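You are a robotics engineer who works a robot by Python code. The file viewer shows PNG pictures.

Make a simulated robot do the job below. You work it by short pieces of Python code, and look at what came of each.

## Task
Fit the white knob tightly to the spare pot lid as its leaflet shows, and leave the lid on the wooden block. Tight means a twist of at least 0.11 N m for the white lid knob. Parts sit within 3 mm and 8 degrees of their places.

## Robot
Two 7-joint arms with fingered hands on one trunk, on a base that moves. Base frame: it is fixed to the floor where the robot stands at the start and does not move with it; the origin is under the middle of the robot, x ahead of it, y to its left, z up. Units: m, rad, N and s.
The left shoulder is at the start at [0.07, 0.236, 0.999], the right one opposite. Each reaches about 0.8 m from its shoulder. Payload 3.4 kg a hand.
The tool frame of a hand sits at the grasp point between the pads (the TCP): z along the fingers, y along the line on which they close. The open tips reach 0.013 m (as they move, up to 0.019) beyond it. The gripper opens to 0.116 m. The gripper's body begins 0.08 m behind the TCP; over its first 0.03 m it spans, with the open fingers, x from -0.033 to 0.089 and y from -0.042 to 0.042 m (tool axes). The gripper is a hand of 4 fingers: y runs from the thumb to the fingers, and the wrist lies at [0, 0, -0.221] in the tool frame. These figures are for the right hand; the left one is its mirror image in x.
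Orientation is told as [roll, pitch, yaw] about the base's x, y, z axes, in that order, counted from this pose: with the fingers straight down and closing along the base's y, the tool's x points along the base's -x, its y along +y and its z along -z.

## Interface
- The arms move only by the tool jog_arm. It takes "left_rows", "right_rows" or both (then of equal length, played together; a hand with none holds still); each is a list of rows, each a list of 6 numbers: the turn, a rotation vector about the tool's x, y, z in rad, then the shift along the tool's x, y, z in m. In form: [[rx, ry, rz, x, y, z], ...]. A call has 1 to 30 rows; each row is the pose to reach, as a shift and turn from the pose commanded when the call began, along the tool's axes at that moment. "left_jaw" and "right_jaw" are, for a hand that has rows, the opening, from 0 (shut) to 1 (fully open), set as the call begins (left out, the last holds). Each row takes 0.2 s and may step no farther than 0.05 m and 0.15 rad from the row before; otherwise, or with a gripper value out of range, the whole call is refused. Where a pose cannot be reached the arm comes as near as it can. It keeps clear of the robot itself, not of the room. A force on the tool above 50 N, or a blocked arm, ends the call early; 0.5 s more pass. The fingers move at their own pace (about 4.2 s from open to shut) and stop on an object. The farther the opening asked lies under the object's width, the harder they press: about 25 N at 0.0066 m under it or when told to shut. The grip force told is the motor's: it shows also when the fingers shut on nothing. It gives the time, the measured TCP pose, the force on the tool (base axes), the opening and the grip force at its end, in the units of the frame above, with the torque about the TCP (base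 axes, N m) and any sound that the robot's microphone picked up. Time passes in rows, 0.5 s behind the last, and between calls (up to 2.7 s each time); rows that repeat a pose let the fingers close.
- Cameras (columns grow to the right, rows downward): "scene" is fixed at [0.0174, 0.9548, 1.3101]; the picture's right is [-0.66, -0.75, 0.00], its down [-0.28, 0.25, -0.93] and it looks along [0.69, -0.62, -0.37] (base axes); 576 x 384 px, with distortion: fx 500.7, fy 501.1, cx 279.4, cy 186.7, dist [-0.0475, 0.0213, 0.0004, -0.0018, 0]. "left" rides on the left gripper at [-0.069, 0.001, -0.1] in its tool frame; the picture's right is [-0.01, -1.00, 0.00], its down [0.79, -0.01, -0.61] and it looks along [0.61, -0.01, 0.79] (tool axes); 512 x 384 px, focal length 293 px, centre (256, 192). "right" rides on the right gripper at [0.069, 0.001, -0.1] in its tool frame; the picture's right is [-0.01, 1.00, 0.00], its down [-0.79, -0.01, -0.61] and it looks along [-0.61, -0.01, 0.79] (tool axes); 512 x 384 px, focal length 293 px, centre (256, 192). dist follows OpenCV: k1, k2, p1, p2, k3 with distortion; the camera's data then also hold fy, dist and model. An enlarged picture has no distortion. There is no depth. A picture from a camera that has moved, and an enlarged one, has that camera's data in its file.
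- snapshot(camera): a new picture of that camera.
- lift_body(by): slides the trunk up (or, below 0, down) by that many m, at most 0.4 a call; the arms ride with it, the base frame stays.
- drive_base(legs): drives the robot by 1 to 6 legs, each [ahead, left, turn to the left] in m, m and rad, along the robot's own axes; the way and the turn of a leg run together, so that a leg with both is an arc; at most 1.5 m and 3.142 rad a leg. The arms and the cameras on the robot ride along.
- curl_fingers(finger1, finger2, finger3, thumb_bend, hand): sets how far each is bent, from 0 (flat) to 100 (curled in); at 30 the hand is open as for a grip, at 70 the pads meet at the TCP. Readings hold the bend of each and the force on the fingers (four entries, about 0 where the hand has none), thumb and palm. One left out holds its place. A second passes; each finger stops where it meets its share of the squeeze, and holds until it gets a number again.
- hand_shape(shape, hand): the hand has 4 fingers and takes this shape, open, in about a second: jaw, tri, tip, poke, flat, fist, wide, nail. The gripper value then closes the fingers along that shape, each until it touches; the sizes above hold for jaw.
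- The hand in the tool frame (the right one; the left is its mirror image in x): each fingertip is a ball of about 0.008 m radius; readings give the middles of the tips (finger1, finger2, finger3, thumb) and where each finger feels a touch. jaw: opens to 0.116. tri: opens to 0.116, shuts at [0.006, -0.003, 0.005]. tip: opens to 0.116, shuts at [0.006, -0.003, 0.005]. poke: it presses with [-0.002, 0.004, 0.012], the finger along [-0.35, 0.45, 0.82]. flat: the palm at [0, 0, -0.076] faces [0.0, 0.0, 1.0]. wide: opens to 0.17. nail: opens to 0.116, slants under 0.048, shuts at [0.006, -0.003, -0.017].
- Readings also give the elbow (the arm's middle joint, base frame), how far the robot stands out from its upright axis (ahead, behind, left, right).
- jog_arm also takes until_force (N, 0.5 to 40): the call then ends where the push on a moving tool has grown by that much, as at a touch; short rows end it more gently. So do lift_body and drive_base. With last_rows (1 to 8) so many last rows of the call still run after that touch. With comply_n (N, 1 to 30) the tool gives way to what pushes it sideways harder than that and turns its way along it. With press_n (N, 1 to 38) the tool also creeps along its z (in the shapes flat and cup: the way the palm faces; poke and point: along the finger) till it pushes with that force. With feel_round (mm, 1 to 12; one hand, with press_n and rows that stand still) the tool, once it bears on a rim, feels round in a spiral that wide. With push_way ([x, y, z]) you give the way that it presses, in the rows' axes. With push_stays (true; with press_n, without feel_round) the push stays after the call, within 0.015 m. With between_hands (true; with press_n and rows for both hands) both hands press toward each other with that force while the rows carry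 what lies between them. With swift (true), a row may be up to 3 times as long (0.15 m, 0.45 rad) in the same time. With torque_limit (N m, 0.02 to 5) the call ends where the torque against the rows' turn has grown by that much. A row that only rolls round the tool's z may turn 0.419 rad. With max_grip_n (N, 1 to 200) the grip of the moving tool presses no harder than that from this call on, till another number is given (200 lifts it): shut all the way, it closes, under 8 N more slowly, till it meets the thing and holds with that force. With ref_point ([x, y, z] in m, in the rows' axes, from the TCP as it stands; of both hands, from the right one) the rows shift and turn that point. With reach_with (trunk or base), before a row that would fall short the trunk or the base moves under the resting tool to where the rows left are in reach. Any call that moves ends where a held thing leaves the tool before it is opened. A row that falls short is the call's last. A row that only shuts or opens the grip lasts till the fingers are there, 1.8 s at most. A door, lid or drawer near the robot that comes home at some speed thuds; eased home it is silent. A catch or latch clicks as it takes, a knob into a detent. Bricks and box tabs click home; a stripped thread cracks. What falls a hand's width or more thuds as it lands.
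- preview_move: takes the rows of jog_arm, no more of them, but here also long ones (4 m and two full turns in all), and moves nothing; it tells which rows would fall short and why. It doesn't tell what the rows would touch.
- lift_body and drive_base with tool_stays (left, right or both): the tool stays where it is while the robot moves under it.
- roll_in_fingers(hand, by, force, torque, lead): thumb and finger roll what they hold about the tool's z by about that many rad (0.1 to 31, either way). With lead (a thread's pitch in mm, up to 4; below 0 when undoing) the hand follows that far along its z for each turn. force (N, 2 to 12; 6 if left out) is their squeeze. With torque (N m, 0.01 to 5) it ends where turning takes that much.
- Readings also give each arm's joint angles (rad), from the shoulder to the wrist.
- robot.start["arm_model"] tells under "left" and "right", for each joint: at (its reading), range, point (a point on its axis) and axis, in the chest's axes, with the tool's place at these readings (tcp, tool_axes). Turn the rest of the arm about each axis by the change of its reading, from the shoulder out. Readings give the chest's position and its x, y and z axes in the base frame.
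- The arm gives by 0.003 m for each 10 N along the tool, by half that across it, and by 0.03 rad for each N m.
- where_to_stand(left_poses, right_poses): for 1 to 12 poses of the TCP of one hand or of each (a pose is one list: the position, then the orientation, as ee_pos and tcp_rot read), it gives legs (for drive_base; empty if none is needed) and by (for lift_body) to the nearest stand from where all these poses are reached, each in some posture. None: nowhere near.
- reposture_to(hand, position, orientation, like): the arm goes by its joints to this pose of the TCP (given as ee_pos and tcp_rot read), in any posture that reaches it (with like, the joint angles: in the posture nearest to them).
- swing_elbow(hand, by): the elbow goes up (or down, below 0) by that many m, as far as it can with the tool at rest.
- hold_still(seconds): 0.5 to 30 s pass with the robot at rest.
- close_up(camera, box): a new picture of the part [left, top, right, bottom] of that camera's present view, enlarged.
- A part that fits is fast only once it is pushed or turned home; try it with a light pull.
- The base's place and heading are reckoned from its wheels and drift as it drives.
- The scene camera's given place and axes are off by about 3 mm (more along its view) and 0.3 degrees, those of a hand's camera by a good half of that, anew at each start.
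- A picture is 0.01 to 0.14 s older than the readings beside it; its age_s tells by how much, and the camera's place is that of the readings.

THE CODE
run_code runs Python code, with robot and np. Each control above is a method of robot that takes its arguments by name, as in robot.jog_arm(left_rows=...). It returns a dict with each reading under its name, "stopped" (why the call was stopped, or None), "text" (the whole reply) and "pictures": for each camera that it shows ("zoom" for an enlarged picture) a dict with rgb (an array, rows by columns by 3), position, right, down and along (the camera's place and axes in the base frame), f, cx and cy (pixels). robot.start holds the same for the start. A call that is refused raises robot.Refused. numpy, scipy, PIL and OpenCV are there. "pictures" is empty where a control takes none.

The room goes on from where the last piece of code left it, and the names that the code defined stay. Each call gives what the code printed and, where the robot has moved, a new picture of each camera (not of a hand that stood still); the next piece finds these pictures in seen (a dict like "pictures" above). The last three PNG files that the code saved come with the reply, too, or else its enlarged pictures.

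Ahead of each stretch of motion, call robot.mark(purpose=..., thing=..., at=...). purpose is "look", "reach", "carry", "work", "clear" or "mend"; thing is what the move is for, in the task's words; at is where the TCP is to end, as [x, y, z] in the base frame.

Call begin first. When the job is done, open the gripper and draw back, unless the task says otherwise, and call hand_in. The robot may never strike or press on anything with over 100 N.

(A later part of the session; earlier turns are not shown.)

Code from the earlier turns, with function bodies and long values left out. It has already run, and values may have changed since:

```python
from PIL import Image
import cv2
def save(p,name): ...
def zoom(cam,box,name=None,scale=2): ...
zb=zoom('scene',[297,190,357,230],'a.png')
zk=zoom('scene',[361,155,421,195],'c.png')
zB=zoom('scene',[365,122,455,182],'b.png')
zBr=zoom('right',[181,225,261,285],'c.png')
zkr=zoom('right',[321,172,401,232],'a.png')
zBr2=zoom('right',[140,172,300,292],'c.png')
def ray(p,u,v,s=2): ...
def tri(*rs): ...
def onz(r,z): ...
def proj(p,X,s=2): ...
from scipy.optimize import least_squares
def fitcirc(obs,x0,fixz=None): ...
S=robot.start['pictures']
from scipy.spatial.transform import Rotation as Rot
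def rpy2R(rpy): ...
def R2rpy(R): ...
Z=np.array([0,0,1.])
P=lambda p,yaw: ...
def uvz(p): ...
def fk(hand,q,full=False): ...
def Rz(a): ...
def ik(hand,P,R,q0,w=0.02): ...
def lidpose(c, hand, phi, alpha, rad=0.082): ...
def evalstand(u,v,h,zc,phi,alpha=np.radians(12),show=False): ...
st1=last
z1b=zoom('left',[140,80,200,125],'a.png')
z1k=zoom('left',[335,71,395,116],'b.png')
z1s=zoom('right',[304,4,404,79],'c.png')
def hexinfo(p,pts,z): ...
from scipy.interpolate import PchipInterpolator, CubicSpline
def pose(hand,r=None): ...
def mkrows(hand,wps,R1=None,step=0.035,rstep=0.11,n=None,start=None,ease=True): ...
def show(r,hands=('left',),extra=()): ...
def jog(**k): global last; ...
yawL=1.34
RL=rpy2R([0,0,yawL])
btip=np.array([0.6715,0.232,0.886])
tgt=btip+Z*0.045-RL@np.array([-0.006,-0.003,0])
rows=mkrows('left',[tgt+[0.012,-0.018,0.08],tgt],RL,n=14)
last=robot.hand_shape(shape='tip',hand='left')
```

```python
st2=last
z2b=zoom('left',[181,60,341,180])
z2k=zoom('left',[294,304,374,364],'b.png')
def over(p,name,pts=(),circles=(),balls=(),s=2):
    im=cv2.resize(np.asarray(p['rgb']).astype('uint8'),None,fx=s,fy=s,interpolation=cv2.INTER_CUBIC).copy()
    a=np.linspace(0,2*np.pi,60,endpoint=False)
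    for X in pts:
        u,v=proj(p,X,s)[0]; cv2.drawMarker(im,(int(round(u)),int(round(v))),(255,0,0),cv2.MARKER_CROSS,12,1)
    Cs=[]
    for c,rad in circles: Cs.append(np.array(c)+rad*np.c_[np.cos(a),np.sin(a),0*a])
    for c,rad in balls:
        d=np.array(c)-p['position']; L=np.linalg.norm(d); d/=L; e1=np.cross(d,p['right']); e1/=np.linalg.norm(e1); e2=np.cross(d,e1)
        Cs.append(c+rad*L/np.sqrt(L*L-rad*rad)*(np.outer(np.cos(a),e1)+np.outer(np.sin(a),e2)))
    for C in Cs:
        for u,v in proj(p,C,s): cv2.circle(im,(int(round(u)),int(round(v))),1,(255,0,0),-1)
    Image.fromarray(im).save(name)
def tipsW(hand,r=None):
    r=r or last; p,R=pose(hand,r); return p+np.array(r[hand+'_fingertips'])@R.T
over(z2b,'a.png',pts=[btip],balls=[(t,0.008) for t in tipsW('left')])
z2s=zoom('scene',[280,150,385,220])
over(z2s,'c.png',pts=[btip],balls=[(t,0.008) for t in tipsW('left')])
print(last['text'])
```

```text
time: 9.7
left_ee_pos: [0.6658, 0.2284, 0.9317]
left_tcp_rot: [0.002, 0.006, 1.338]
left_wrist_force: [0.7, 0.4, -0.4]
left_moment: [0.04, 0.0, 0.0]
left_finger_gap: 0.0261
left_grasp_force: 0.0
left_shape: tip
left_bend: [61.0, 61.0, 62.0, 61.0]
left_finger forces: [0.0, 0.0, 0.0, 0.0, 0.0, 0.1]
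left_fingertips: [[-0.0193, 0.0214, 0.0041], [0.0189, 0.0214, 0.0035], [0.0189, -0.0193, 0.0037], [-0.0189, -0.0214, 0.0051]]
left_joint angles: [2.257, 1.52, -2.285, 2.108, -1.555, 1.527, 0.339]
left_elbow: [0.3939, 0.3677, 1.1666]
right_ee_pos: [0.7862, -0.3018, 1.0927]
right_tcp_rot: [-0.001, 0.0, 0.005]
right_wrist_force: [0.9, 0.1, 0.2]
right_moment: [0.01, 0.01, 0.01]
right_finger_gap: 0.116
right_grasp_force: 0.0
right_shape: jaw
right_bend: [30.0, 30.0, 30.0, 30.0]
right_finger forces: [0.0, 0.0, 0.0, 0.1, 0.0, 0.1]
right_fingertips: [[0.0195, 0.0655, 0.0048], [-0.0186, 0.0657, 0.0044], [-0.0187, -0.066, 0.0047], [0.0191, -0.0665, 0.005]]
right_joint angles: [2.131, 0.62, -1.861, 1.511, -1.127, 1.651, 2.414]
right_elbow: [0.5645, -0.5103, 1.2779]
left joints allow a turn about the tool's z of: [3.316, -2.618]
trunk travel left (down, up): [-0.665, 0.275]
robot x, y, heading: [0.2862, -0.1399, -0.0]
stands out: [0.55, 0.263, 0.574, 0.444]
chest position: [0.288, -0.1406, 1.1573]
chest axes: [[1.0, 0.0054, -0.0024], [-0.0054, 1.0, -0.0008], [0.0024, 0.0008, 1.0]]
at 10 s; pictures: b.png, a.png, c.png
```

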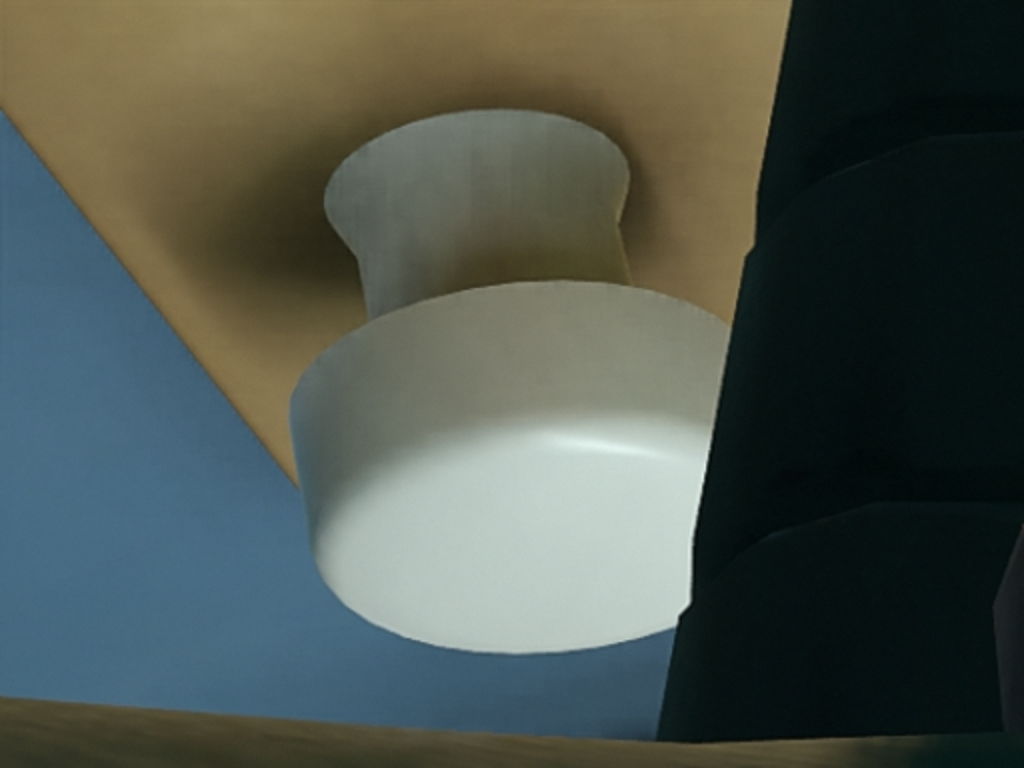

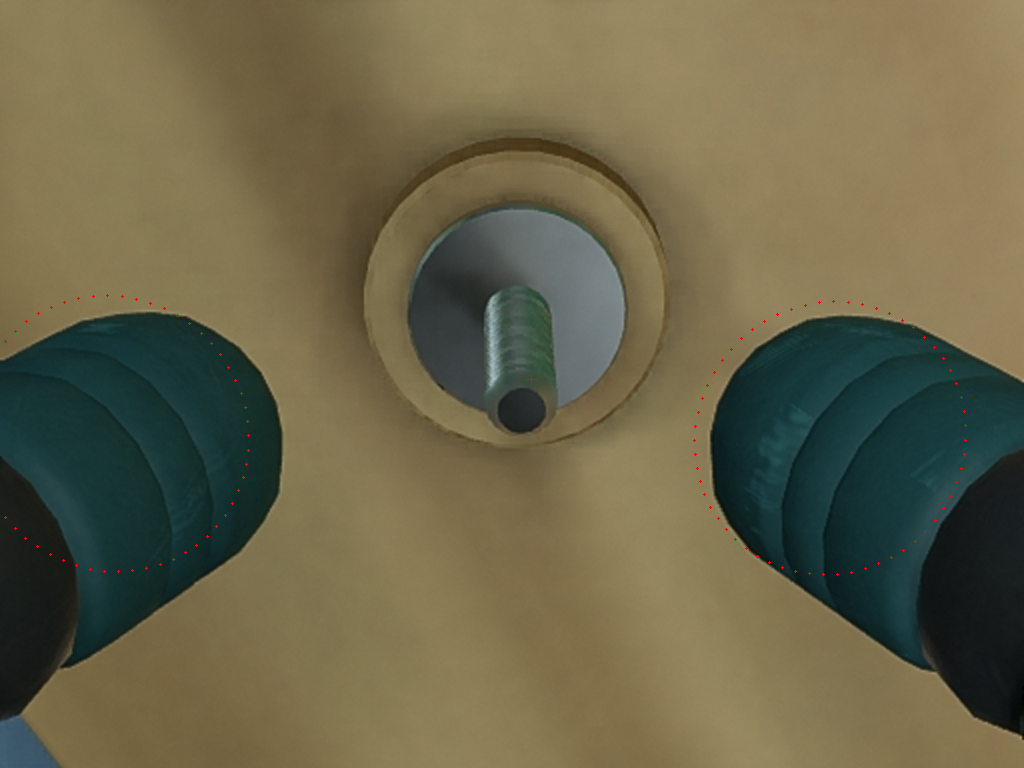

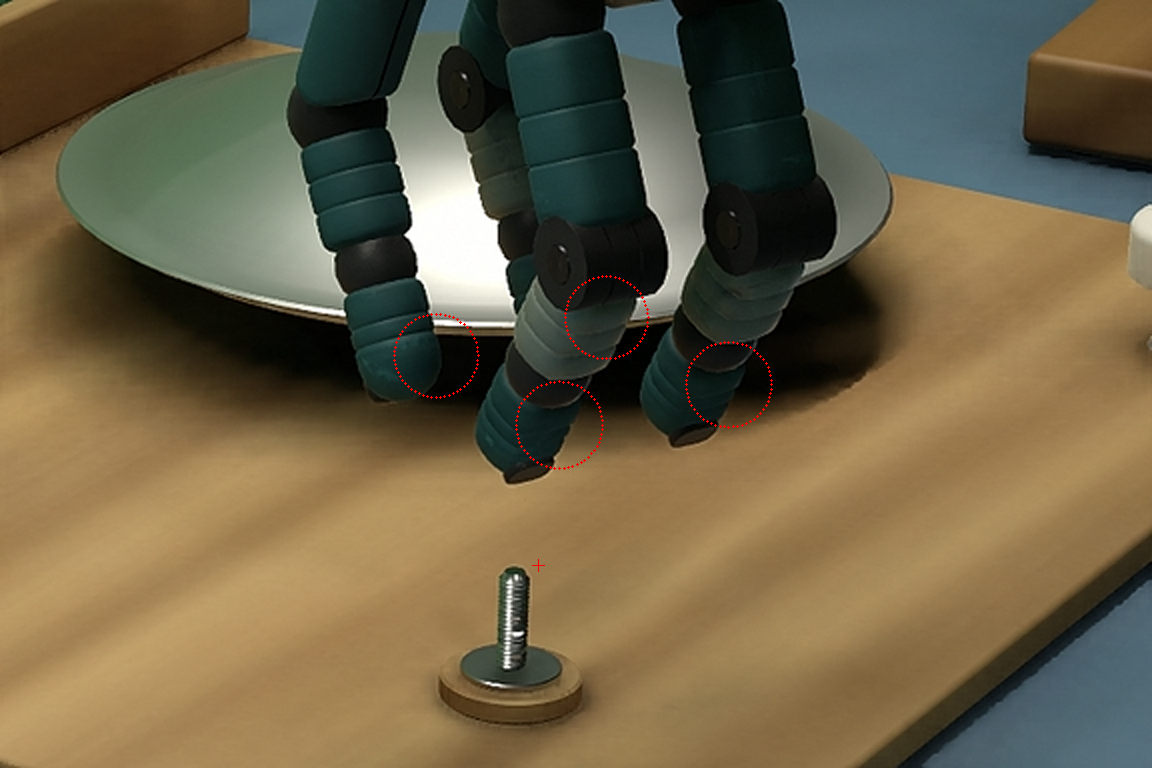

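```python
def crop(p,box,k):
    l,t,r_,b=box; q=dict(p); q['rgb']=cv2.resize(np.asarray(p['rgb'])[t:b,l:r_].astype('uint8'),None,fx=k,fy=k,interpolation=cv2.INTER_CUBIC)
    q['f']=p['f']*k; q['cx']=(p['cx']-l)*k; q['cy']=(p['cy']-t)*k; return q
z2f=zoom('left',[181,150,341,270]); over(z2f,'a.png',balls=[(t,0.008) for t in tipsW('left')])
nomL=np.array([[-0.019,0.066,0.005],[0.019,0.066,0.005],[0.019,-0.066,0.005],[-0.019,-0.066,0.005]]); nomR=nomL*[-1,1,1]
p,R=pose('left',st1); c1=crop(st1['pictures']['left'],[30,95,150,225],2); c2=crop(st1['pictures']['left'],[370,95,490,225],2)
over(c1,'t1.png',balls=[(p+R@t,0.008) for t in nomL]); over(c2,'t2.png',balls=[(p+R@t,0.008) for t in nomL])
A=np.hstack([np.array(Image.open('t1.png')),np.array(Image.open('t2.png'))])
p,R=pose('right',st1); c3=crop(st1['pictures']['right'],[30,95,150,225],2); c4=crop(st1['pictures']['right'],[370,95,490,225],2)
over(c3,'t1.png',balls=[(p+R@t,0.008) for t in nomR]); over(c4,'t2.png',balls=[(p+R@t,0.008) for t in nomR])
B=np.hstack([np.array(Image.open('t1.png')),np.array(Image.open('t2.png'))])
over(z2f,'a.png',balls=[(t,0.008) for t in tipsW('left')])
Image.fromarray(A).save('b.png'); Image.fromarray((255*(B/255)**0.6).astype('uint8')).save('c.png')
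```

```text
Traceback (most recent call last):
  File "code18", line 7, in <module>
    p,R=pose('left',st1); c1=crop(st1['pictures']['left'],[30,95,150,225],2); c2=crop(st1['pictures']['left'],[370,95,490,225],2)
                                  ~~~~~~~~~~~~~~~^^^^^^^^
KeyError: 'left'
at 10 s; pictures: a.png
```

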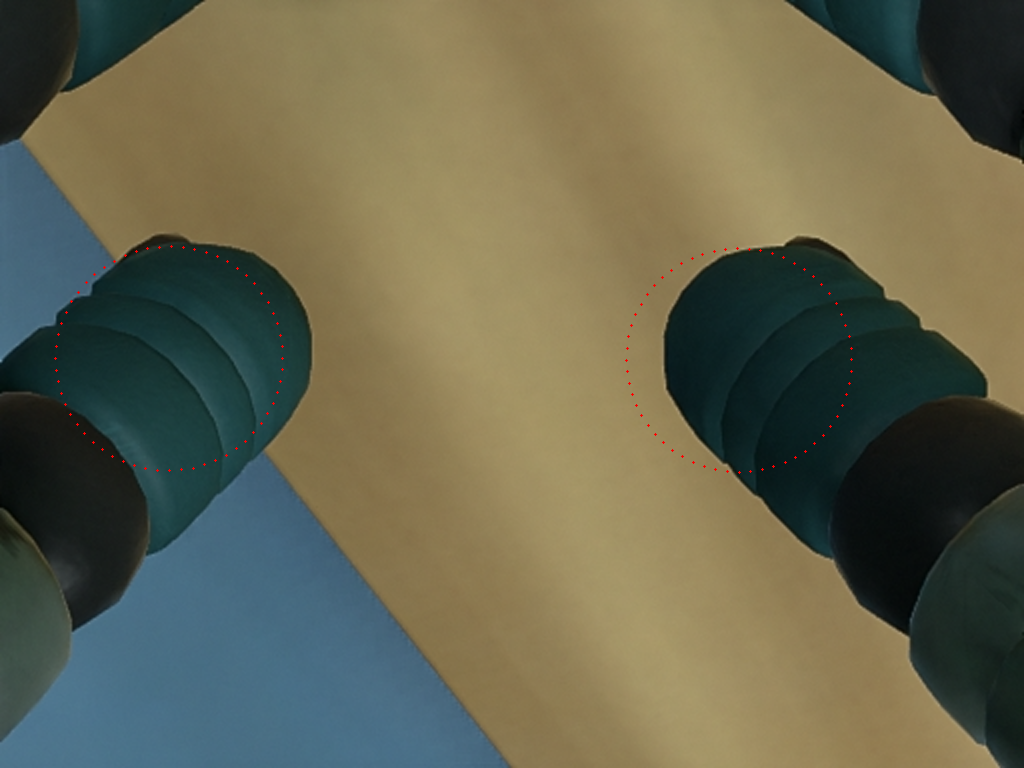

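```python
st0=robot.start
cs={}
for hd,nom,nm in(('left',nomL,'b.png'),('right',nomR,'c.png')):
    p,R=pose(hd,st0); c1=crop(S[hd],[30,95,150,225],2); c2=crop(S[hd],[370,95,490,225],2); cs[hd]=(c1,c2)
    over(c1,'/tmp/t1.png',balls=[(p+R@t,0.008) for t in nom]); over(c2,'/tmp/t2.png',balls=[(p+R@t,0.008) for t in nom])
    A=np.hstack([np.array(Image.open('/tmp/t1.png')),np.array(Image.open('/tmp/t2.png'))])
    Image.fromarray((255*(A/255)**0.7).astype('uint8')).save(nm)
for hd,st,z in(('left',st0,S['left']),('left',st2,z2b),('right',st0,S['right']),('right',st1,z1s)):
    p,R=pose(hd,st); print(R.T@(z['position']-p),R.T@z['along'],R.T@z['right'])
```

```text
[-0.0689  0.0013 -0.1004] [ 0.6069 -0.0061  0.7947] [-0.0101 -1.      0.    ]
[-0.0679  0.0001 -0.0995] [ 0.6065 -0.0062  0.795 ] [-0.009 -1.    -0.001]
[ 0.0694 -0.0003 -0.1004] [-0.6078 -0.0079  0.794 ] [-0.0109  1.      0.0016]
[ 0.0694 -0.0004 -0.1005] [-0.6069 -0.0065  0.7948] [-0.009   1.      0.0013]
at 10 s; pictures: t1.png, t2.png, c.png
```

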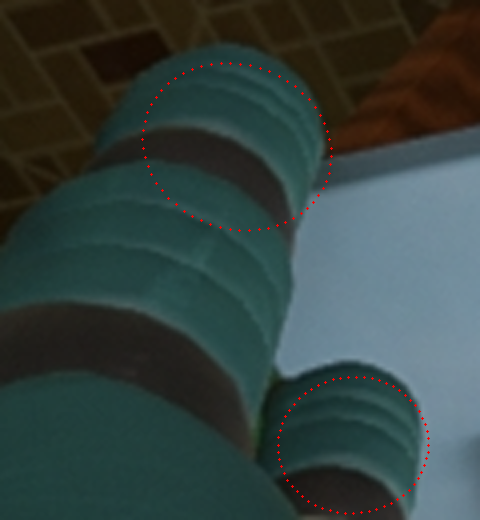

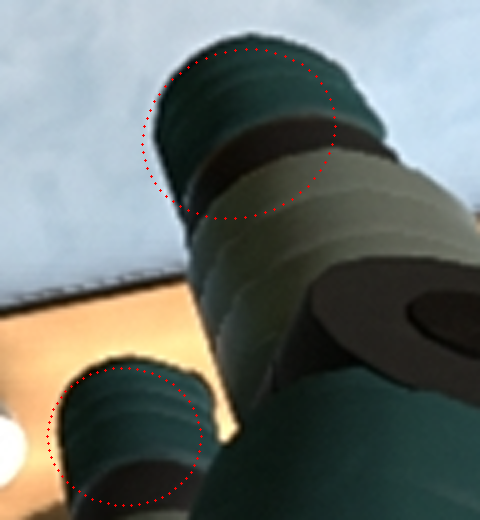

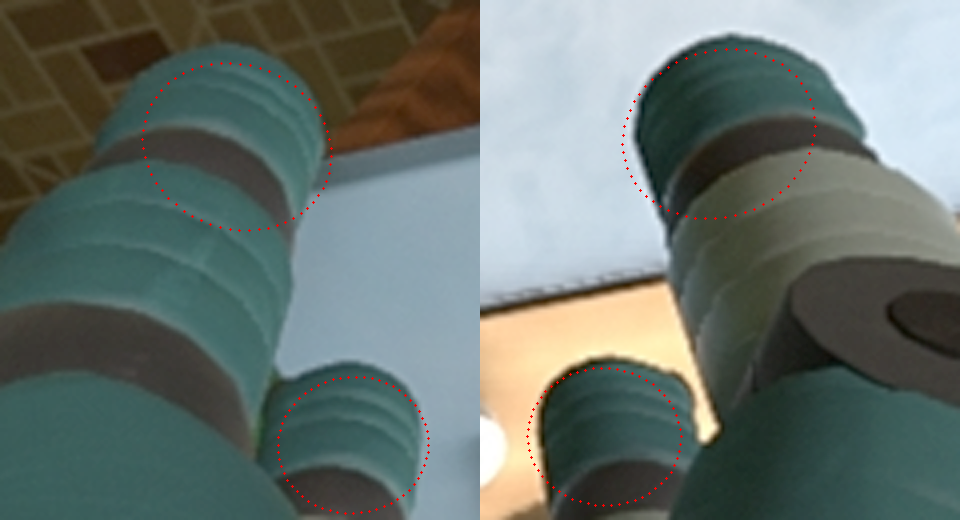

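```python
OBS=[]; LM={}; SC={}
MOUNT={'left':(np.array([-0.0686,0.0008,-0.1]),np.array([-0.0095,-1,-0.0005]),np.array([0.6067,-0.0061,0.7949])),
       'right':(np.array([0.0692,0.0005,-0.1002]),np.array([-0.01,1,0.001]),np.array([-0.6072,-0.007,0.7945]))}
def camR(right,along):
    a=np.array(along)/np.linalg.norm(along); r_=np.array(right)-a*np.dot(right,a); r_/=np.linalg.norm(r_); return np.c_[r_,np.cross(a,r_),a]
def tool_from_cam(hand,p):
    t,r_,a=MOUNT[hand]; R=camR(p['right'],p['along'])@camR(r_,a).T; return np.array(p['position'])-R@t,R
def add(cam,state,p,kind,uvs,name,rad=None,s=2):
    uv=np.atleast_2d(np.array(uvs,float))/s
    d=np.c_[(uv[:,0]-p['cx'])/p['f'],(uv[:,1]-p['cy'])/p['f'],np.ones(len(uv))]; d/=np.linalg.norm(d,axis=1)[:,None]
    OBS.append(dict(cam=cam,state=state,pos=np.array(p['position'],float),R=camR(p['right'],p['along']),d=d,kind=kind,name=name,rad=rad))
# scalars by name; a landmark is a triple of scalar names
def lm(name,xy,z,val):
    LM[name]=(xy+'_x',xy+'_y',z)
    for k,v in zip(LM[name],val): SC.setdefault(k,float(v))
CAL={}
PRI={}
def solve(verbose=True):
    cams=['scene','left','right']; states=sorted({(o['cam'],o['state']) for o in OBS if o['cam']!='scene'})
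    keys=list(SC); n0=18; n1=n0+6*len(states)
    x0=np.r_[np.zeros(n1+3),[SC[k] for k in keys]]
    def res(x,split=False):
        sc=dict(zip(keys,x[n1+3:])); out=[]
        Rc={c:Rot.from_rotvec(x[6*i:6*i+3]).as_matrix() for i,c in enumerate(cams)}
        Rs=Rot.from_rotvec(x[n0:n1].reshape(-1,6)[:,:3]).as_matrix()
        for o in OBS:
            i=cams.index(o['cam']); tc=x[6*i+3:6*i+6]
            if o['kind']=='ball':
                t,r_,a=MOUNT[o['cam']]; Rm=camR(r_,a); pos=t+Rm@tc; d=o['d']@(Rm@Rc[o['cam']]).T
                e=(np.linalg.norm(np.cross(d,o['name']-pos),axis=1)-sc['rball'])/0.0004; out.append(e); continue
            pos=o['pos']+o['R']@tc; R=o['R']@Rc[o['cam']]
            if o['cam']!='scene':
                j=states.index((o['cam'],o['state'])); R=Rs[j]@R; pos=pos+x[n0+6*j+3:n0+6*j+6]
                if o['state']==0: Rd=Rz(x[n1+2]); R=Rd@R; pos=Rd@pos+[x[n1],x[n1+1],0]
            d=o['d']@R.T; X=np.array([sc[k] for k in LM[o['name']]])
            sig=0.00012+0.0002*np.linalg.norm(X-pos)
            if o['kind'] in('pt','rough'):
                e=np.cross(d[0],X-pos)/(sig if o['kind']=='pt' else sig+0.001)
            else:
                Pz=pos+d*((X[2]-pos[2])/d[:,2])[:,None]; w=Pz-X; rr=np.linalg.norm(w,axis=1); w/=rr[:,None]
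                g=np.sqrt(1+((w*d).sum(1)/d[:,2])**2)
                e=(rr-sc[o['rad']])/g/(sig*1.5)
            out.append(e)
        if split: return out
        pr=[x[0:3]/0.005,x[3:6]/[0.003,0.003,0.008],x[6:9]/0.003,x[9:12]/0.002,x[12:15]/0.003,x[15:18]/0.002,
            (x[n0:n1].reshape(-1,6)/[0.001,0.001,0.001,0.0004,0.0004,0.0004]).ravel(),x[n1:n1+3]/[0.003,0.003,0.005],
            np.array([(sc[k]-v)/s_ for k,(v,s_) in PRI.items()])]
        return np.concatenate(out+pr)
    s=least_squares(res,x0,x_scale=0.001,max_nfev=15)
    x=s.x; sd=np.sqrt(np.diag(np.linalg.pinv(s.jac.T@s.jac)))
    for k,v in zip(keys,x[n1+3:]): SC[k]=v
    for i,c in enumerate(cams): CAL[c]=x[6*i:6*i+6]
    if verbose:
        print('cost',round(s.cost,1),'n',len(s.fun),'drift',x[n1:n1+3])
        for c in cams: print(c,CAL[c])
        print('; '.join(f'{k} {v:.4f}±{e*1000:.1f}' for k,v,e in zip(keys,x[n1+3:],sd[n1+3:])))
        for j,stt in enumerate(states): print(stt,np.round(x[n0+6*j:n0+6*j+6]*1000,1),end=' ')
        print()
        for o,e in zip(OBS,res(x,True)):
            if np.abs(e).max()>2.5: print('big',o['cam'],o['state'],o['name'],np.round(e,1))
def L(name): return np.array([SC[k] for k in LM[name]])
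def cal(cam,p):
    R=camR(p['right'],p['along']); q=dict(p); q['position']=np.array(p['position'])+R@CAL[cam][3:]
    R=R@Rot.from_rotvec(CAL[cam][:3]).as_matrix(); q['right'],q['down'],q['along']=R.T; return q
SC['rball']=0.008; PRI['rball']=(0.008,0.0003)
lm('sock','sock','sock_z',[0.77,-0.218,0.92]); lm('btip','bolt','btip_z',btip); lm('bfl','bolt','bfl_z',btip-Z*0.02); SC['rfl']=0.01
lm('kbase','knob','board_z',[0.697,-0.02,0.859]); lm('khead','knob','khead_z',[0.697,-0.02,0.877]); SC['rkb']=0.0135; SC['rkh']=0.02
for n_,v in dict(c1=[0.6776,-0.169,0.873],c2=[0.7287,-0.3202,0.873],c3=[0.8266,-0.1181,0.873],c4=[0.8794,-0.2696,0.873]).items(): lm(n_,n_,'blk_z',v)
add('scene',0,zB,'pt',(590,190),'sock'); add('right',0,zBr,'pt',(505.5,518),'sock'); add('right',1,z1s,'pt',(535,426),'sock')
for n_,a,b in [('c1',(836,541),(729,128)),('c2',(1008,340),(82,303)),('c3',(115,423),(932,580)),('c4',(337,241),(383,702))]:
    add('scene',0,zB,'rough',a,n_); add('right',0,zBr2,'rough',b,n_)
add('scene',0,zb,'pt',(574,231),'btip'); add('left',1,z1b,'pt',(449,510),'btip'); add('left',2,z2b,'pt',(521.5,411),'btip')
add('scene',0,zb,'circ',[(481,396),(658,397),(570,433),(520,427),(620,427),(510,371),(630,371)],'bfl','rfl')
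add('left',1,z1b,'circ',[(385,382),(485,289),(636,432),(537,530),(415,312),(600,345),(610,502)],'bfl','rfl')
add('left',2,z2b,'circ',[(408,312),(626,311),(517,207),(440,386),(594,386),(440,238),(594,238)],'bfl','rfl')
add('scene',0,zk,'circ',[(452,505),(480,532),(555,547),(620,539),(655,515)],'kbase','rkb')
add('right',0,zkr,'circ',[(336,325),(350,275),(400,232),(470,213),(530,225),(565,260)],'kbase','rkb')
add('left',2,z2k,'circ',[(324,200),(350,157),(420,120),(500,108),(580,121),(629,172)],'kbase','rkb')
add('left',1,z1k,'circ',[(256,268),(290,198),(360,135),(440,109)],'kbase','rkb')
add('scene',0,zk,'circ',[(419,375),(450,410),(520,430),(570,435),(650,431),(700,413),(715,390)],'khead','rkh')
add('right',0,zkr,'circ',[(322,430),(340,370),(400,310),(470,277),(540,270),(600,282),(650,315)],'khead','rkh')
add('left',2,z2k,'circ',[(290,410),(320,355),(400,308),(480,286),(560,280),(640,288),(720,320)],'khead','rkh')
add('left',1,z1k,'circ',[(228,400),(250,305),(320,200),(420,126),(540,97),(620,110),(670,138)],'khead','rkh')
add('left',2,z2b,'ball',[(140,312),(190,318),(240,349),(275,400),(283,440),(275,495),(245,545)],np.array([-0.019,0.021,0.0045]))
add('left',2,z2b,'ball',[(850,316),(800,323),(750,355),(718,405),(710,445),(718,495),(748,548)],np.array([-0.019,-0.021,0.0045]))
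add('left',2,z2f,'ball',[(215,243),(260,256),(297,295),(312,350),(300,395),(275,432)],np.array([0.019,0.021,0.0045]))
add('left',2,z2f,'ball',[(765,247),(720,258),(680,297),(664,350),(675,397),(700,435)],np.array([0.019,-0.021,0.0045]))
add('right',0,cs['right'][0],'ball',[(225,43),(275,57),(310,90),(325,135),(319,180)],nomR[3])
add('right',0,cs['right'][0],'ball',[(350,362),(390,374),(415,405),(421,440)],nomR[2])
add('right',0,cs['right'][1],'ball',[(252,35),(205,48),(170,78),(155,120),(161,165)],nomR[0])
add('right',0,cs['right'][1],'ball',[(130,355),(90,367),(64,397),(58,430)],nomR[1])
solve()
print(tool_from_cam('left',z2b)[0],pose('left')[0])
```

```text
cost 10.9 n 202 drift [-0.0011 -0.0006  0.0001]
scene [ 0.001   0.0043  0.002   0.0023 -0.0015  0.0032]
left [-0.0005  0.0006  0.0015 -0.0008  0.     -0.0008]
right [-0.0012 -0.0001 -0.0013 -0.0012  0.0012  0.0014]
rball 0.0080±0.1; sock_x 0.7709±0.7; sock_y -0.2202±0.6; sock_z 0.9218±0.8; bolt_x 0.6698±0.4; bolt_y 0.2307±0.5; btip_z 0.8877±0.8; bfl_z 0.8677±0.8; rfl 0.0098±0.1; knob_x 0.6936±0.5; knob_y -0.0242±0.6; board_z 0.8604±0.7; khead_z 0.8783±0.7; rkb 0.0130±0.1; rkh 0.0189±0.1; c1_x 0.6722±1.3; c1_y -0.1709±1.3; blk_z 0.8777±1.1; c2_x 0.7213±1.6; c2_y -0.3189±1.6; c3_x 0.8198±1.6; c3_y -0.1207±1.3; c4_x 0.8703±1.9; c4_y -0.2693±1.6
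('left', 1) [-0.2  0.4 -0.6 -0.2 -0.   0.1] ('left', 2) [ 0.4 -0.1  0.5  0.1  0.1 -0.2] ('right', 0) [-0.1  0.   0.1 -0.  -0.   0. ] ('right', 1) [ 0.  -0.1 -0.   0.1  0.   0. ] 
[0.6663 0.2276 0.9312] [0.6658 0.2284 0.9317]
at 10 s; pictures: none, as the robot has not moved
```

```python
PIN=np.array([-0.019,0,0.005])
def best(hand):
    z=robot.snapshot(camera=hand)['pictures'][hand]
    p1,R1=tool_from_cam(hand,z); p2,R2=pose(hand)
    return 0.7*p1+0.3*p2,R1@Rot.from_rotvec(0.3*Rot.from_matrix(R1.T@R2).as_rotvec()).as_matrix()
g=L('bfl')+Z*0.012
tgt=g-RL@PIN
b=best('left'); print(b[0],R2rpy(b[1]),tgt)
rows=mkrows('left',[tgt+Z*0.018,tgt],RL,n=6,start=b)
robot.mark(purpose='reach',thing='bolt',at=[float(x) for x in tgt])
r=jog(left_rows=rows,left_jaw=0.14)
st3=last
z3b=zoom('left',[181,70,341,190]); print(tool_from_cam('left',z3b)[0])
over(cal('left',z3b),'a.png',pts=[L('btip')],circles=[(L('bfl'),SC['rfl'])])
z3s=zoom('scene',[297,180,357,220],'b.png')
```

```text
[0.6662 0.2278 0.9313] [0.0017 0.0058 1.3377] [0.6655 0.2122 0.8847]
t 11.3 stopped None
left pos [0.6654, 0.2127, 0.8853] rot [-0.003, -0.002, 1.339] F [0.2, 0.3, -0.3] M [0.01, 0.0, -0.01] gap 0.0171 grip 0.1
   tips [[-0.0195, 0.0156, 0.005], [0.0189, 0.016, 0.0047], [0.0186, -0.0162, 0.0048], [-0.0197, -0.0158, 0.0039]] ff [0.0, 0.1, 0.0, 0.1, 0.1, 0.0] q [1.979, 1.477, -2.164, 2.122, -1.642, 1.389, 0.405]
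  > left joints allow a turn about the tool's z of: [3.316, -2.443]
[0.6669 0.2138 0.8843]
at 11 s; pictures: scene, left, a.png, b.png
```

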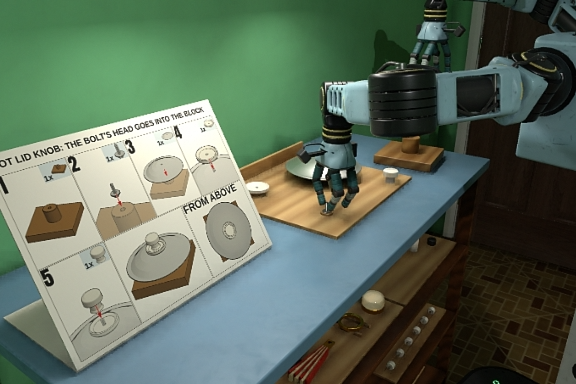

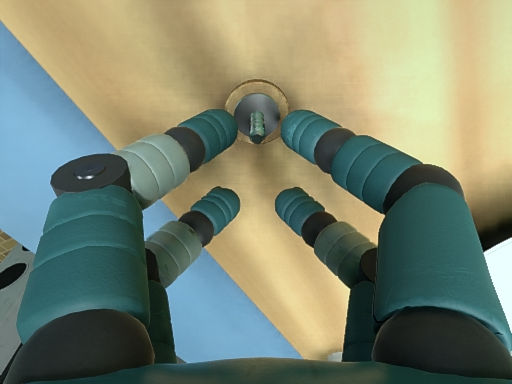

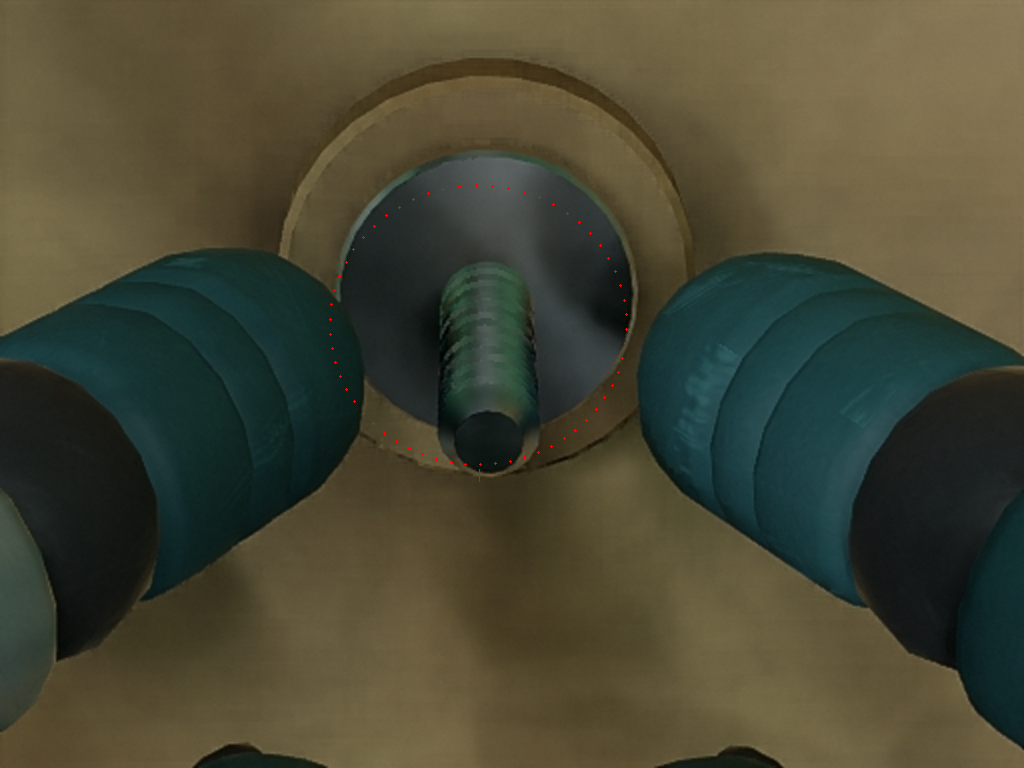

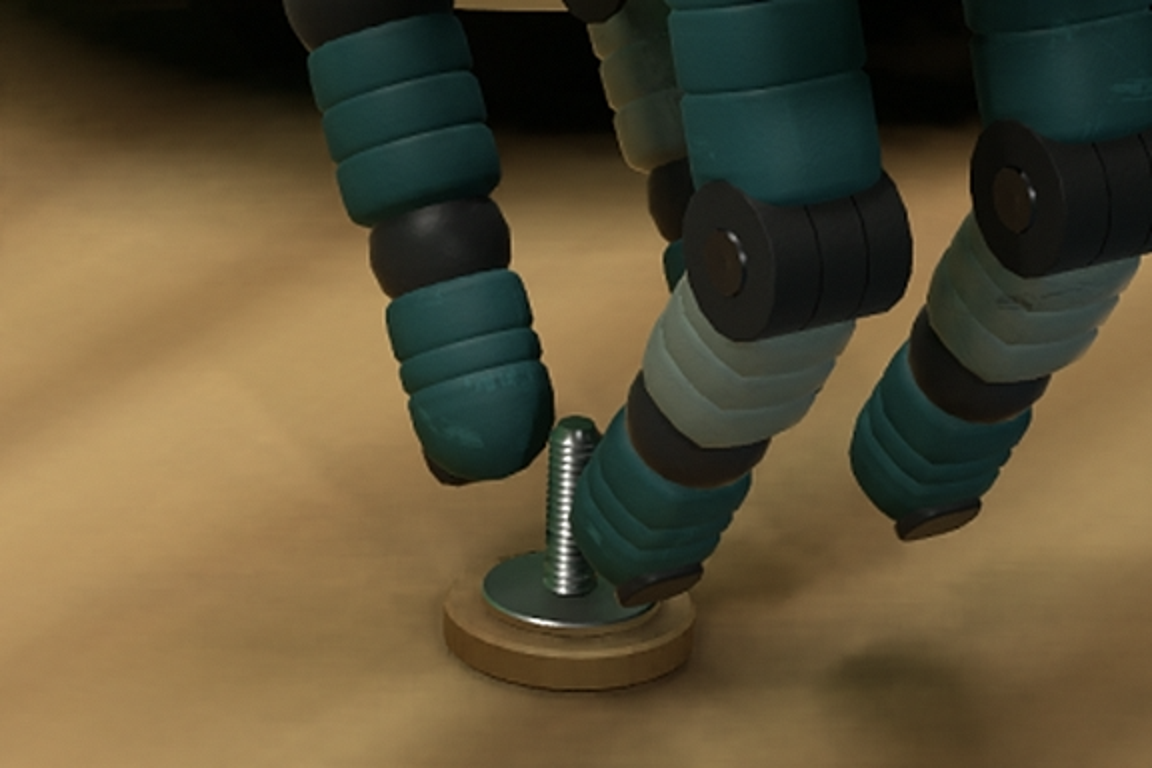

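```python
def intool(hand,p):
    t,r_,a=MOUNT[hand]; q=dict(p); q['position']=t; q['right']=r_; q['along']=a; return cal(hand,q)
q=intool('left',z3b)
fl=[(338,290),(637,290),(487,150),(382,191),(593,191),(384,394),(592,394)]
for z in (0.016,0.018,0.020,0.022):
    print(z,fitcirc([(q,fl)],[-0.019,0,z,0.01],z)[0],onz(ray(q,488,440),z-0.02))
s_=robot.snapshot(camera='left'); print(s_['text'][:300]); print(tool_from_cam('left',s_['pictures']['left'])[0],tool_from_cam('left',seen['left'])[0],[tool_from_cam('left',v)[0] for k,v in last['pictures'].items() if k=='left'])
print(R2rpy(tool_from_cam('left',z3b)[1]))
cz=cal('scene',z3s)
p,R=pose('left')
print(proj(cz,[p+R@np.array([-0.019,-0.016,0.005]),p+R@np.array([-0.019,0.016,0.005]),p+R@np.array([0.019,0.016,0.005]),L('btip'),L('bfl')]))
```

```text
0.016 [-0.0196  0.0005  0.016   0.0098] [-0.0196  0.0005 -0.004 ]
0.018 [-0.0188  0.0004  0.018   0.0099] [-0.0186  0.0005 -0.002 ]
0.02 [-0.0179  0.0004  0.02    0.0101] [-0.0176  0.0005  0.    ]
0.022 [-0.0171  0.0004  0.022   0.0103] [-0.0166  0.0005  0.002 ]
taken
[0.6669 0.2138 0.8843] [0.6669 0.2138 0.8843] []
[-0.0019 -0.0027  1.3378]
[[491.9228 434.1536]
 [653.7531 538.763 ]
 [939.6769 471.3443]
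 [577.2414 422.7039]
 [570.8392 589.0258]]
at 11 s; pictures: none, as the robot has not moved
```

```python
r=jog(left_rows=[[0,0,0,0.0004,0.0003,0.0012]]*5,left_jaw=0.0,max_grip_n=14)
if r['left_finger_gap']>0.002 or r['left_finger forces'][0]>1:
    robot.mark(purpose='carry',thing='bolt',at=[float(x) for x in L('sock')+Z*0.02-RL@[-0.019,0,0]])
    r=jog(left_rows=[[0,0,0,0,0,-d] for d in (0.003,0.008,0.016,0.028,0.042,0.052)])
    z4b=zoom('left',[181,70,341,190],'a.png')
    z4s=zoom('scene',[304,172,352,204],'b.png')
```

```text
t 12.8 stopped None
left pos [0.6657, 0.2128, 0.8846] rot [-0.003, -0.002, 1.339] F [0.1, 0.5, 0.5] M [0.01, 0.0, 0.01] gap 0.003 grip 14.4
   tips [[-0.0196, 0.007, 0.0044], [0.0187, 0.005, 0.0023], [0.0189, -0.0044, 0.0036], [-0.0196, -0.0082, 0.0024]] ff [12.1, 0.0, 0.1, 0.0, 11.7, 0.1] q [1.977, 1.477, -2.166, 2.122, -1.644, 1.388, 0.405]
  > left_mean force: [-0.09, 0.12, 0.08]
  > left_touch: [[-0.0168, 0.0016, 0.0032], -, -, [-0.0169, -0.0034, 0.0035]]
  > right_mean force: [0.22, 0.01, -0.2]
  > left joints allow a turn about the tool's z of: [3.316, -2.443]
t 14.5 stopped None
left pos [0.6634, 0.21, 0.9368] rot [-0.005, -0.002, 1.339] F [0.0, 0.7, -0.5] M [0.0, 0.0, -0.01] gap 0.0027 grip 14.3
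   tips [[-0.0196, 0.007, 0.0044], [0.0187, 0.005, 0.0023], [0.0189, -0.0044, 0.0036], [-0.0196, -0.0082, 0.0024]] ff [11.9, 0.0, 0.1, 0.1, 12.1, 0.0] q [2.047, 1.501, -2.058, 2.15, -1.555, 1.541, 0.403]
  > left_touch: [[-0.0168, 0.0019, 0.0045], -, -, [-0.0172, -0.0025, 0.0037]]
  > left joints allow a turn about the tool's z of: [3.316, -2.443]
at 15 s; pictures: scene, left, a.png, b.png
```

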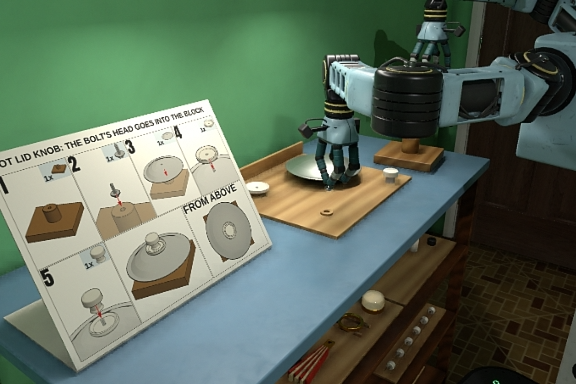

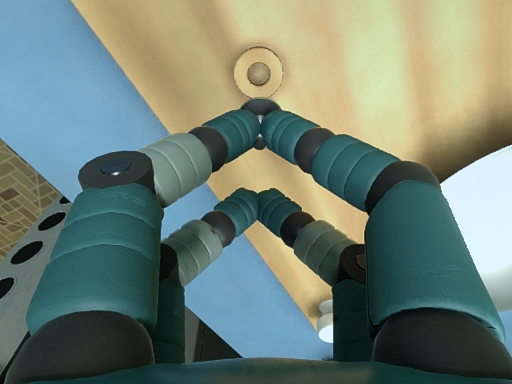

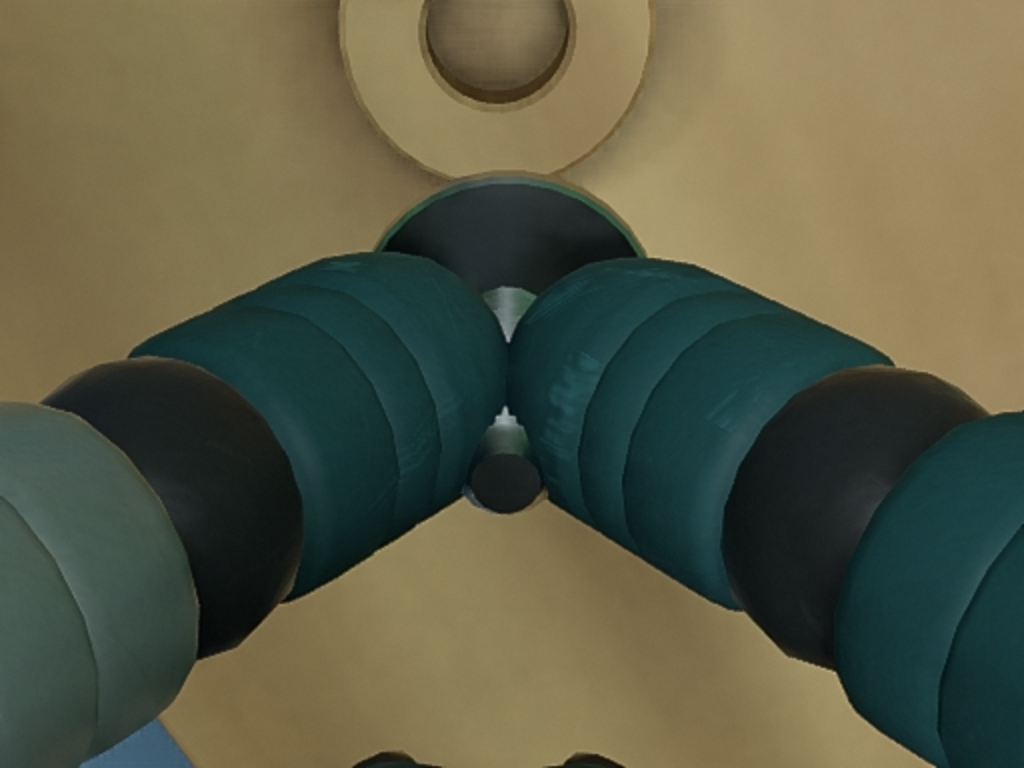

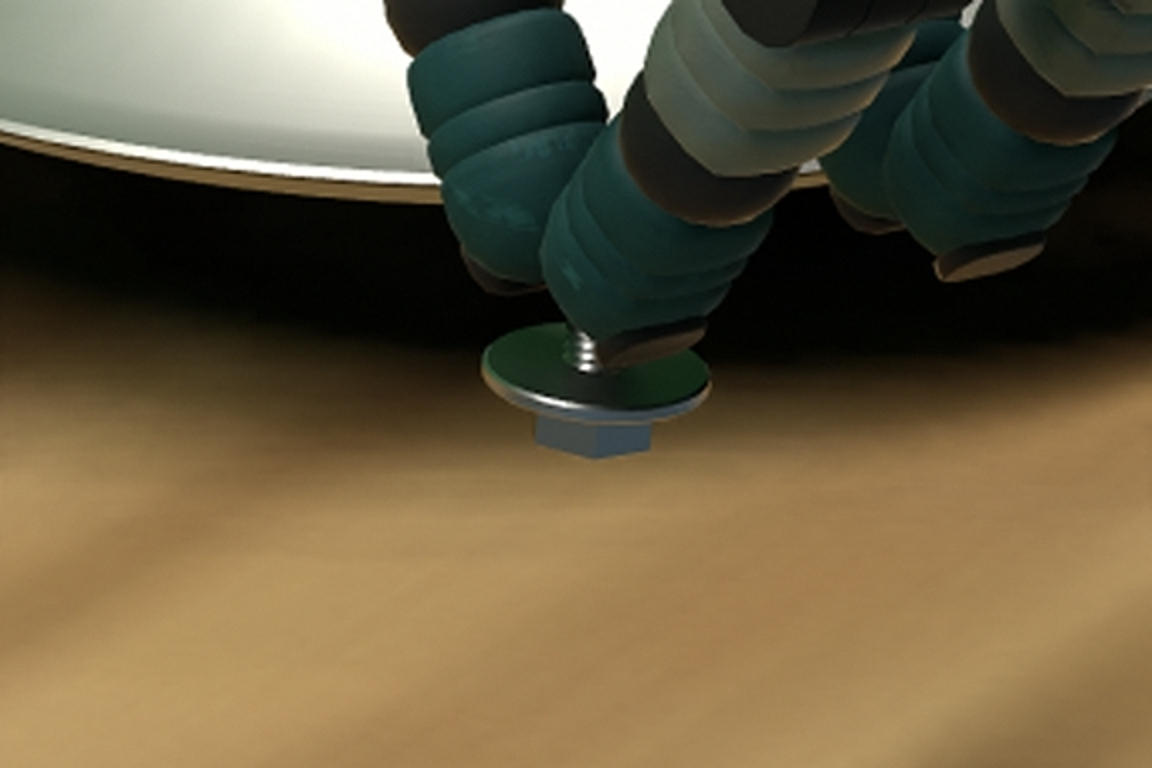

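```python
st4=last
zz=[zoom('scene',[317,181,341,197]) for i in range(4)]
z4h=dict(zz[0]); z4h['rgb']=np.mean([z['rgb'] for z in zz],0)
im=(255*(z4h['rgb']/255)**0.7).astype('uint8'); Image.fromarray(cv2.resize(im,None,fx=2,fy=2,interpolation=cv2.INTER_CUBIC)).save('a.png')
z4c=zoom('left',[220,93,300,153],'b.png')
z4d=zoom('left',[219,43,299,103],'c.png')
```

```text
at 15 s; pictures: a.png, b.png, c.png
```

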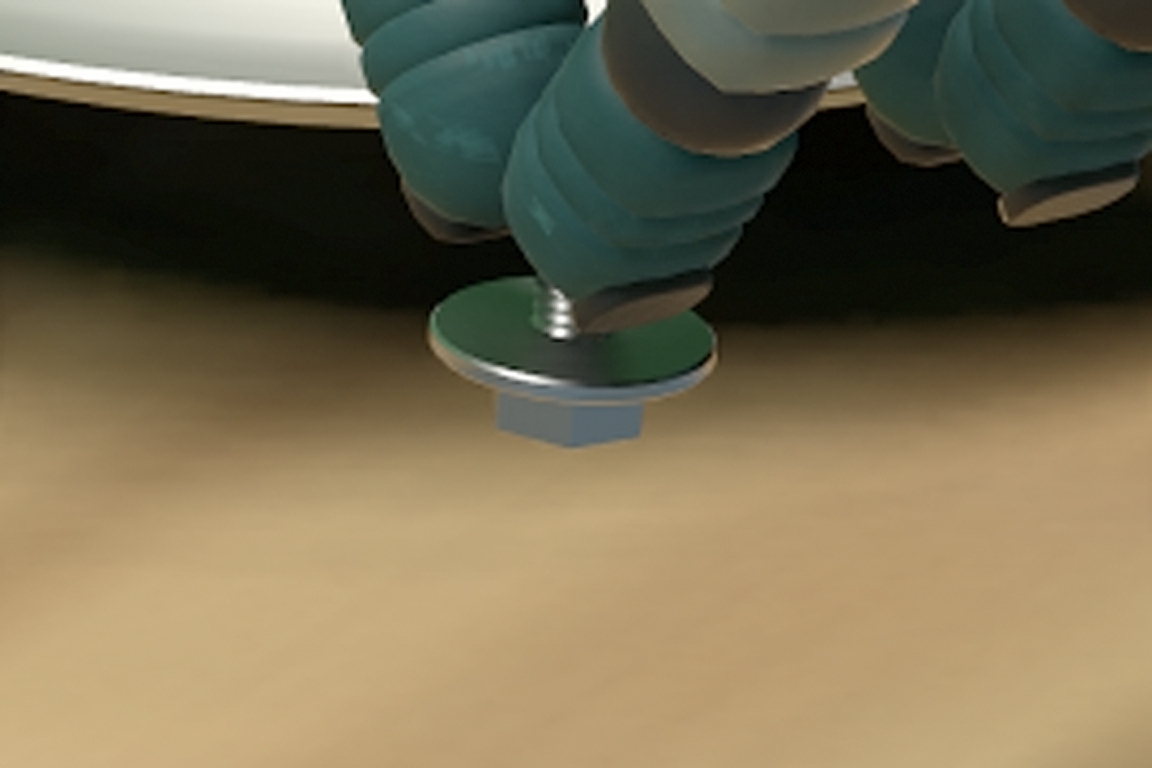

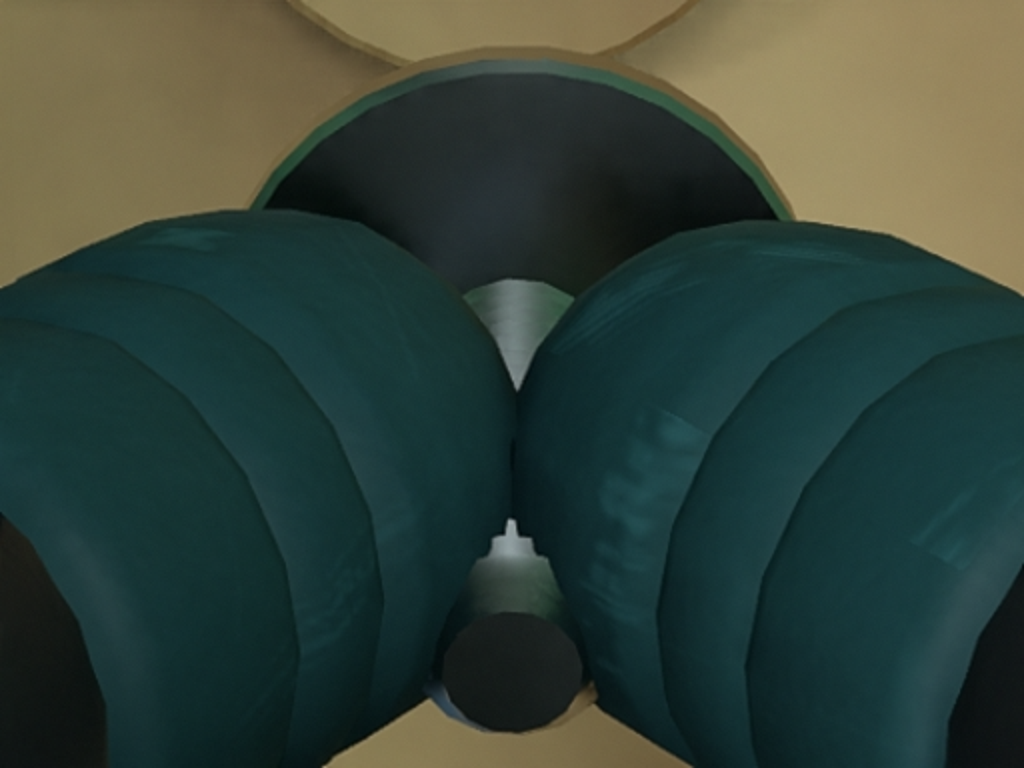

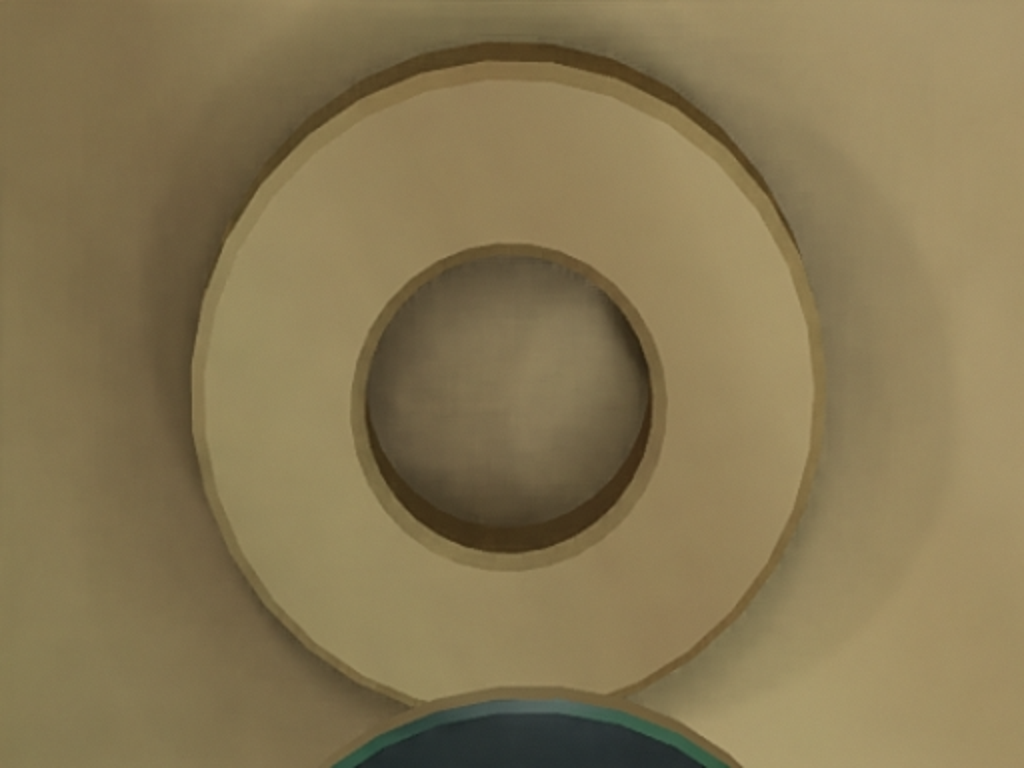

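```python
def planepts(p,uvs,c,n):
    out=[]
    for uv in uvs:
        o,d=ray(p,*uv); out.append(o+d*((c-o)@n)/(d@n))
    return np.array(out)
qh=intool('left',z4c); qs=cal('scene',z4h)
ph,Rh=best('left'); print(ph,R2rpy(Rh),tool_from_cam('left',z4c)[0])
def dist(p,uv,X):
    o,d=ray(p,*uv); return np.cross(d,X-o)
def res(x):
    c=x[:3]; Rb=Rot.from_rotvec([x[3],x[4],0]).as_matrix(); n=Rb[:,2]; off=x[5:8]
    W=lambda X: ph+off+Rh@X
    e=[dist(qh,(512.5,672),c-0.020*n)/0.00005]
    Q=planepts(qh,[(262,208),(320,142),(400,93),(520,72),(640,98),(715,150),(777,219)],c,n); e.append((np.linalg.norm(Q-c,axis=1)-x[10])/0.00007)
    Q=planepts(qh,[(518,278)],c,n); e.append((np.linalg.norm(Q-c,axis=1)-0.0028)/0.0002)
    Q=planepts(qs,[(433,318),(450,293),(490,279),(520,277),(700,318),(713,342),(690,370),(640,384),(580,385),(520,375),(470,358)],W(c),Rh@n); e.append((np.linalg.norm(Q-W(c),axis=1)-x[10])/0.0003)
    for k,uv in enumerate([(498,428),(571,446),(640,437)]):
        a=x[8]+(k-1)*np.pi/3; v=Rh.T@np.array([np.cos(a),np.sin(a),0]); e.append(dist(qs,uv,W(c+n*x[9]+Rb@v*0.005774))/0.0001)
    for uv in [(502,200),(510,235),(535,275),(565,298)]: e.append([(np.linalg.norm(dist(qs,uv,W(np.array([-0.019,0.0075,0.0035]))))-0.008)/0.0004])
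    for uv in [(392,160),(410,192),(440,217),(480,226)]: e.append([(np.linalg.norm(dist(qs,uv,W(np.array([-0.019,-0.008,0.0035]))))-0.008)/0.0004])
    e.append(off/0.002); e.append([(x[10]-0.0096)/0.0001,(x[9]-0.0056)/0.0005,(c[2]-0.017)/0.002])
    return np.concatenate(e)
s=least_squares(res,[-0.017,0,0.017,0,0,0,0,0,np.radians(133),0.0056,0.0096],x_scale=[.001]*3+[.02]*2+[.001]*3+[.02,.001,.001])
print(s.x,np.degrees(s.x[[3,4,8]]),s.cost); print(np.sqrt(np.diag(np.linalg.inv(s.jac.T@s.jac)))); print(np.round(s.fun,1))
bx=s.x
```

```text
[0.6637 0.2101 0.9368] [-0.0036 -0.0019  1.339 ] [0.6639 0.2102 0.9368]
[-0.0172 -0.0009  0.017   0.0191 -0.0437  0.0006  0.0009  0.0009  2.4006
  0.0064  0.0098] [  1.0962  -2.503  137.5434] 16.28390176979016
[0.0001 0.     0.0003 0.0033 0.005  0.0012 0.0014 0.0008 0.0234 0.0001
 0.0001]
[-0.9 -0.3  0.5 -0.2  0.1  1.   0.7  0.4 -1.7  0.1  0.5 -0.5  0.7  1.7
  0.9  0.1 -0.3  0.1  1.1  1.   0.1 -0.2  0.5 -0.3  1.4  0.6  0.7 -0.3
 -1.1 -0.9 -0.   1.4  1.3  1.1  0.9  0.1  0.1 -0.2 -1.3  0.3  0.4  0.4
  2.1  1.6  0. ]
at 15 s; pictures: none, as the robot has not moved
```

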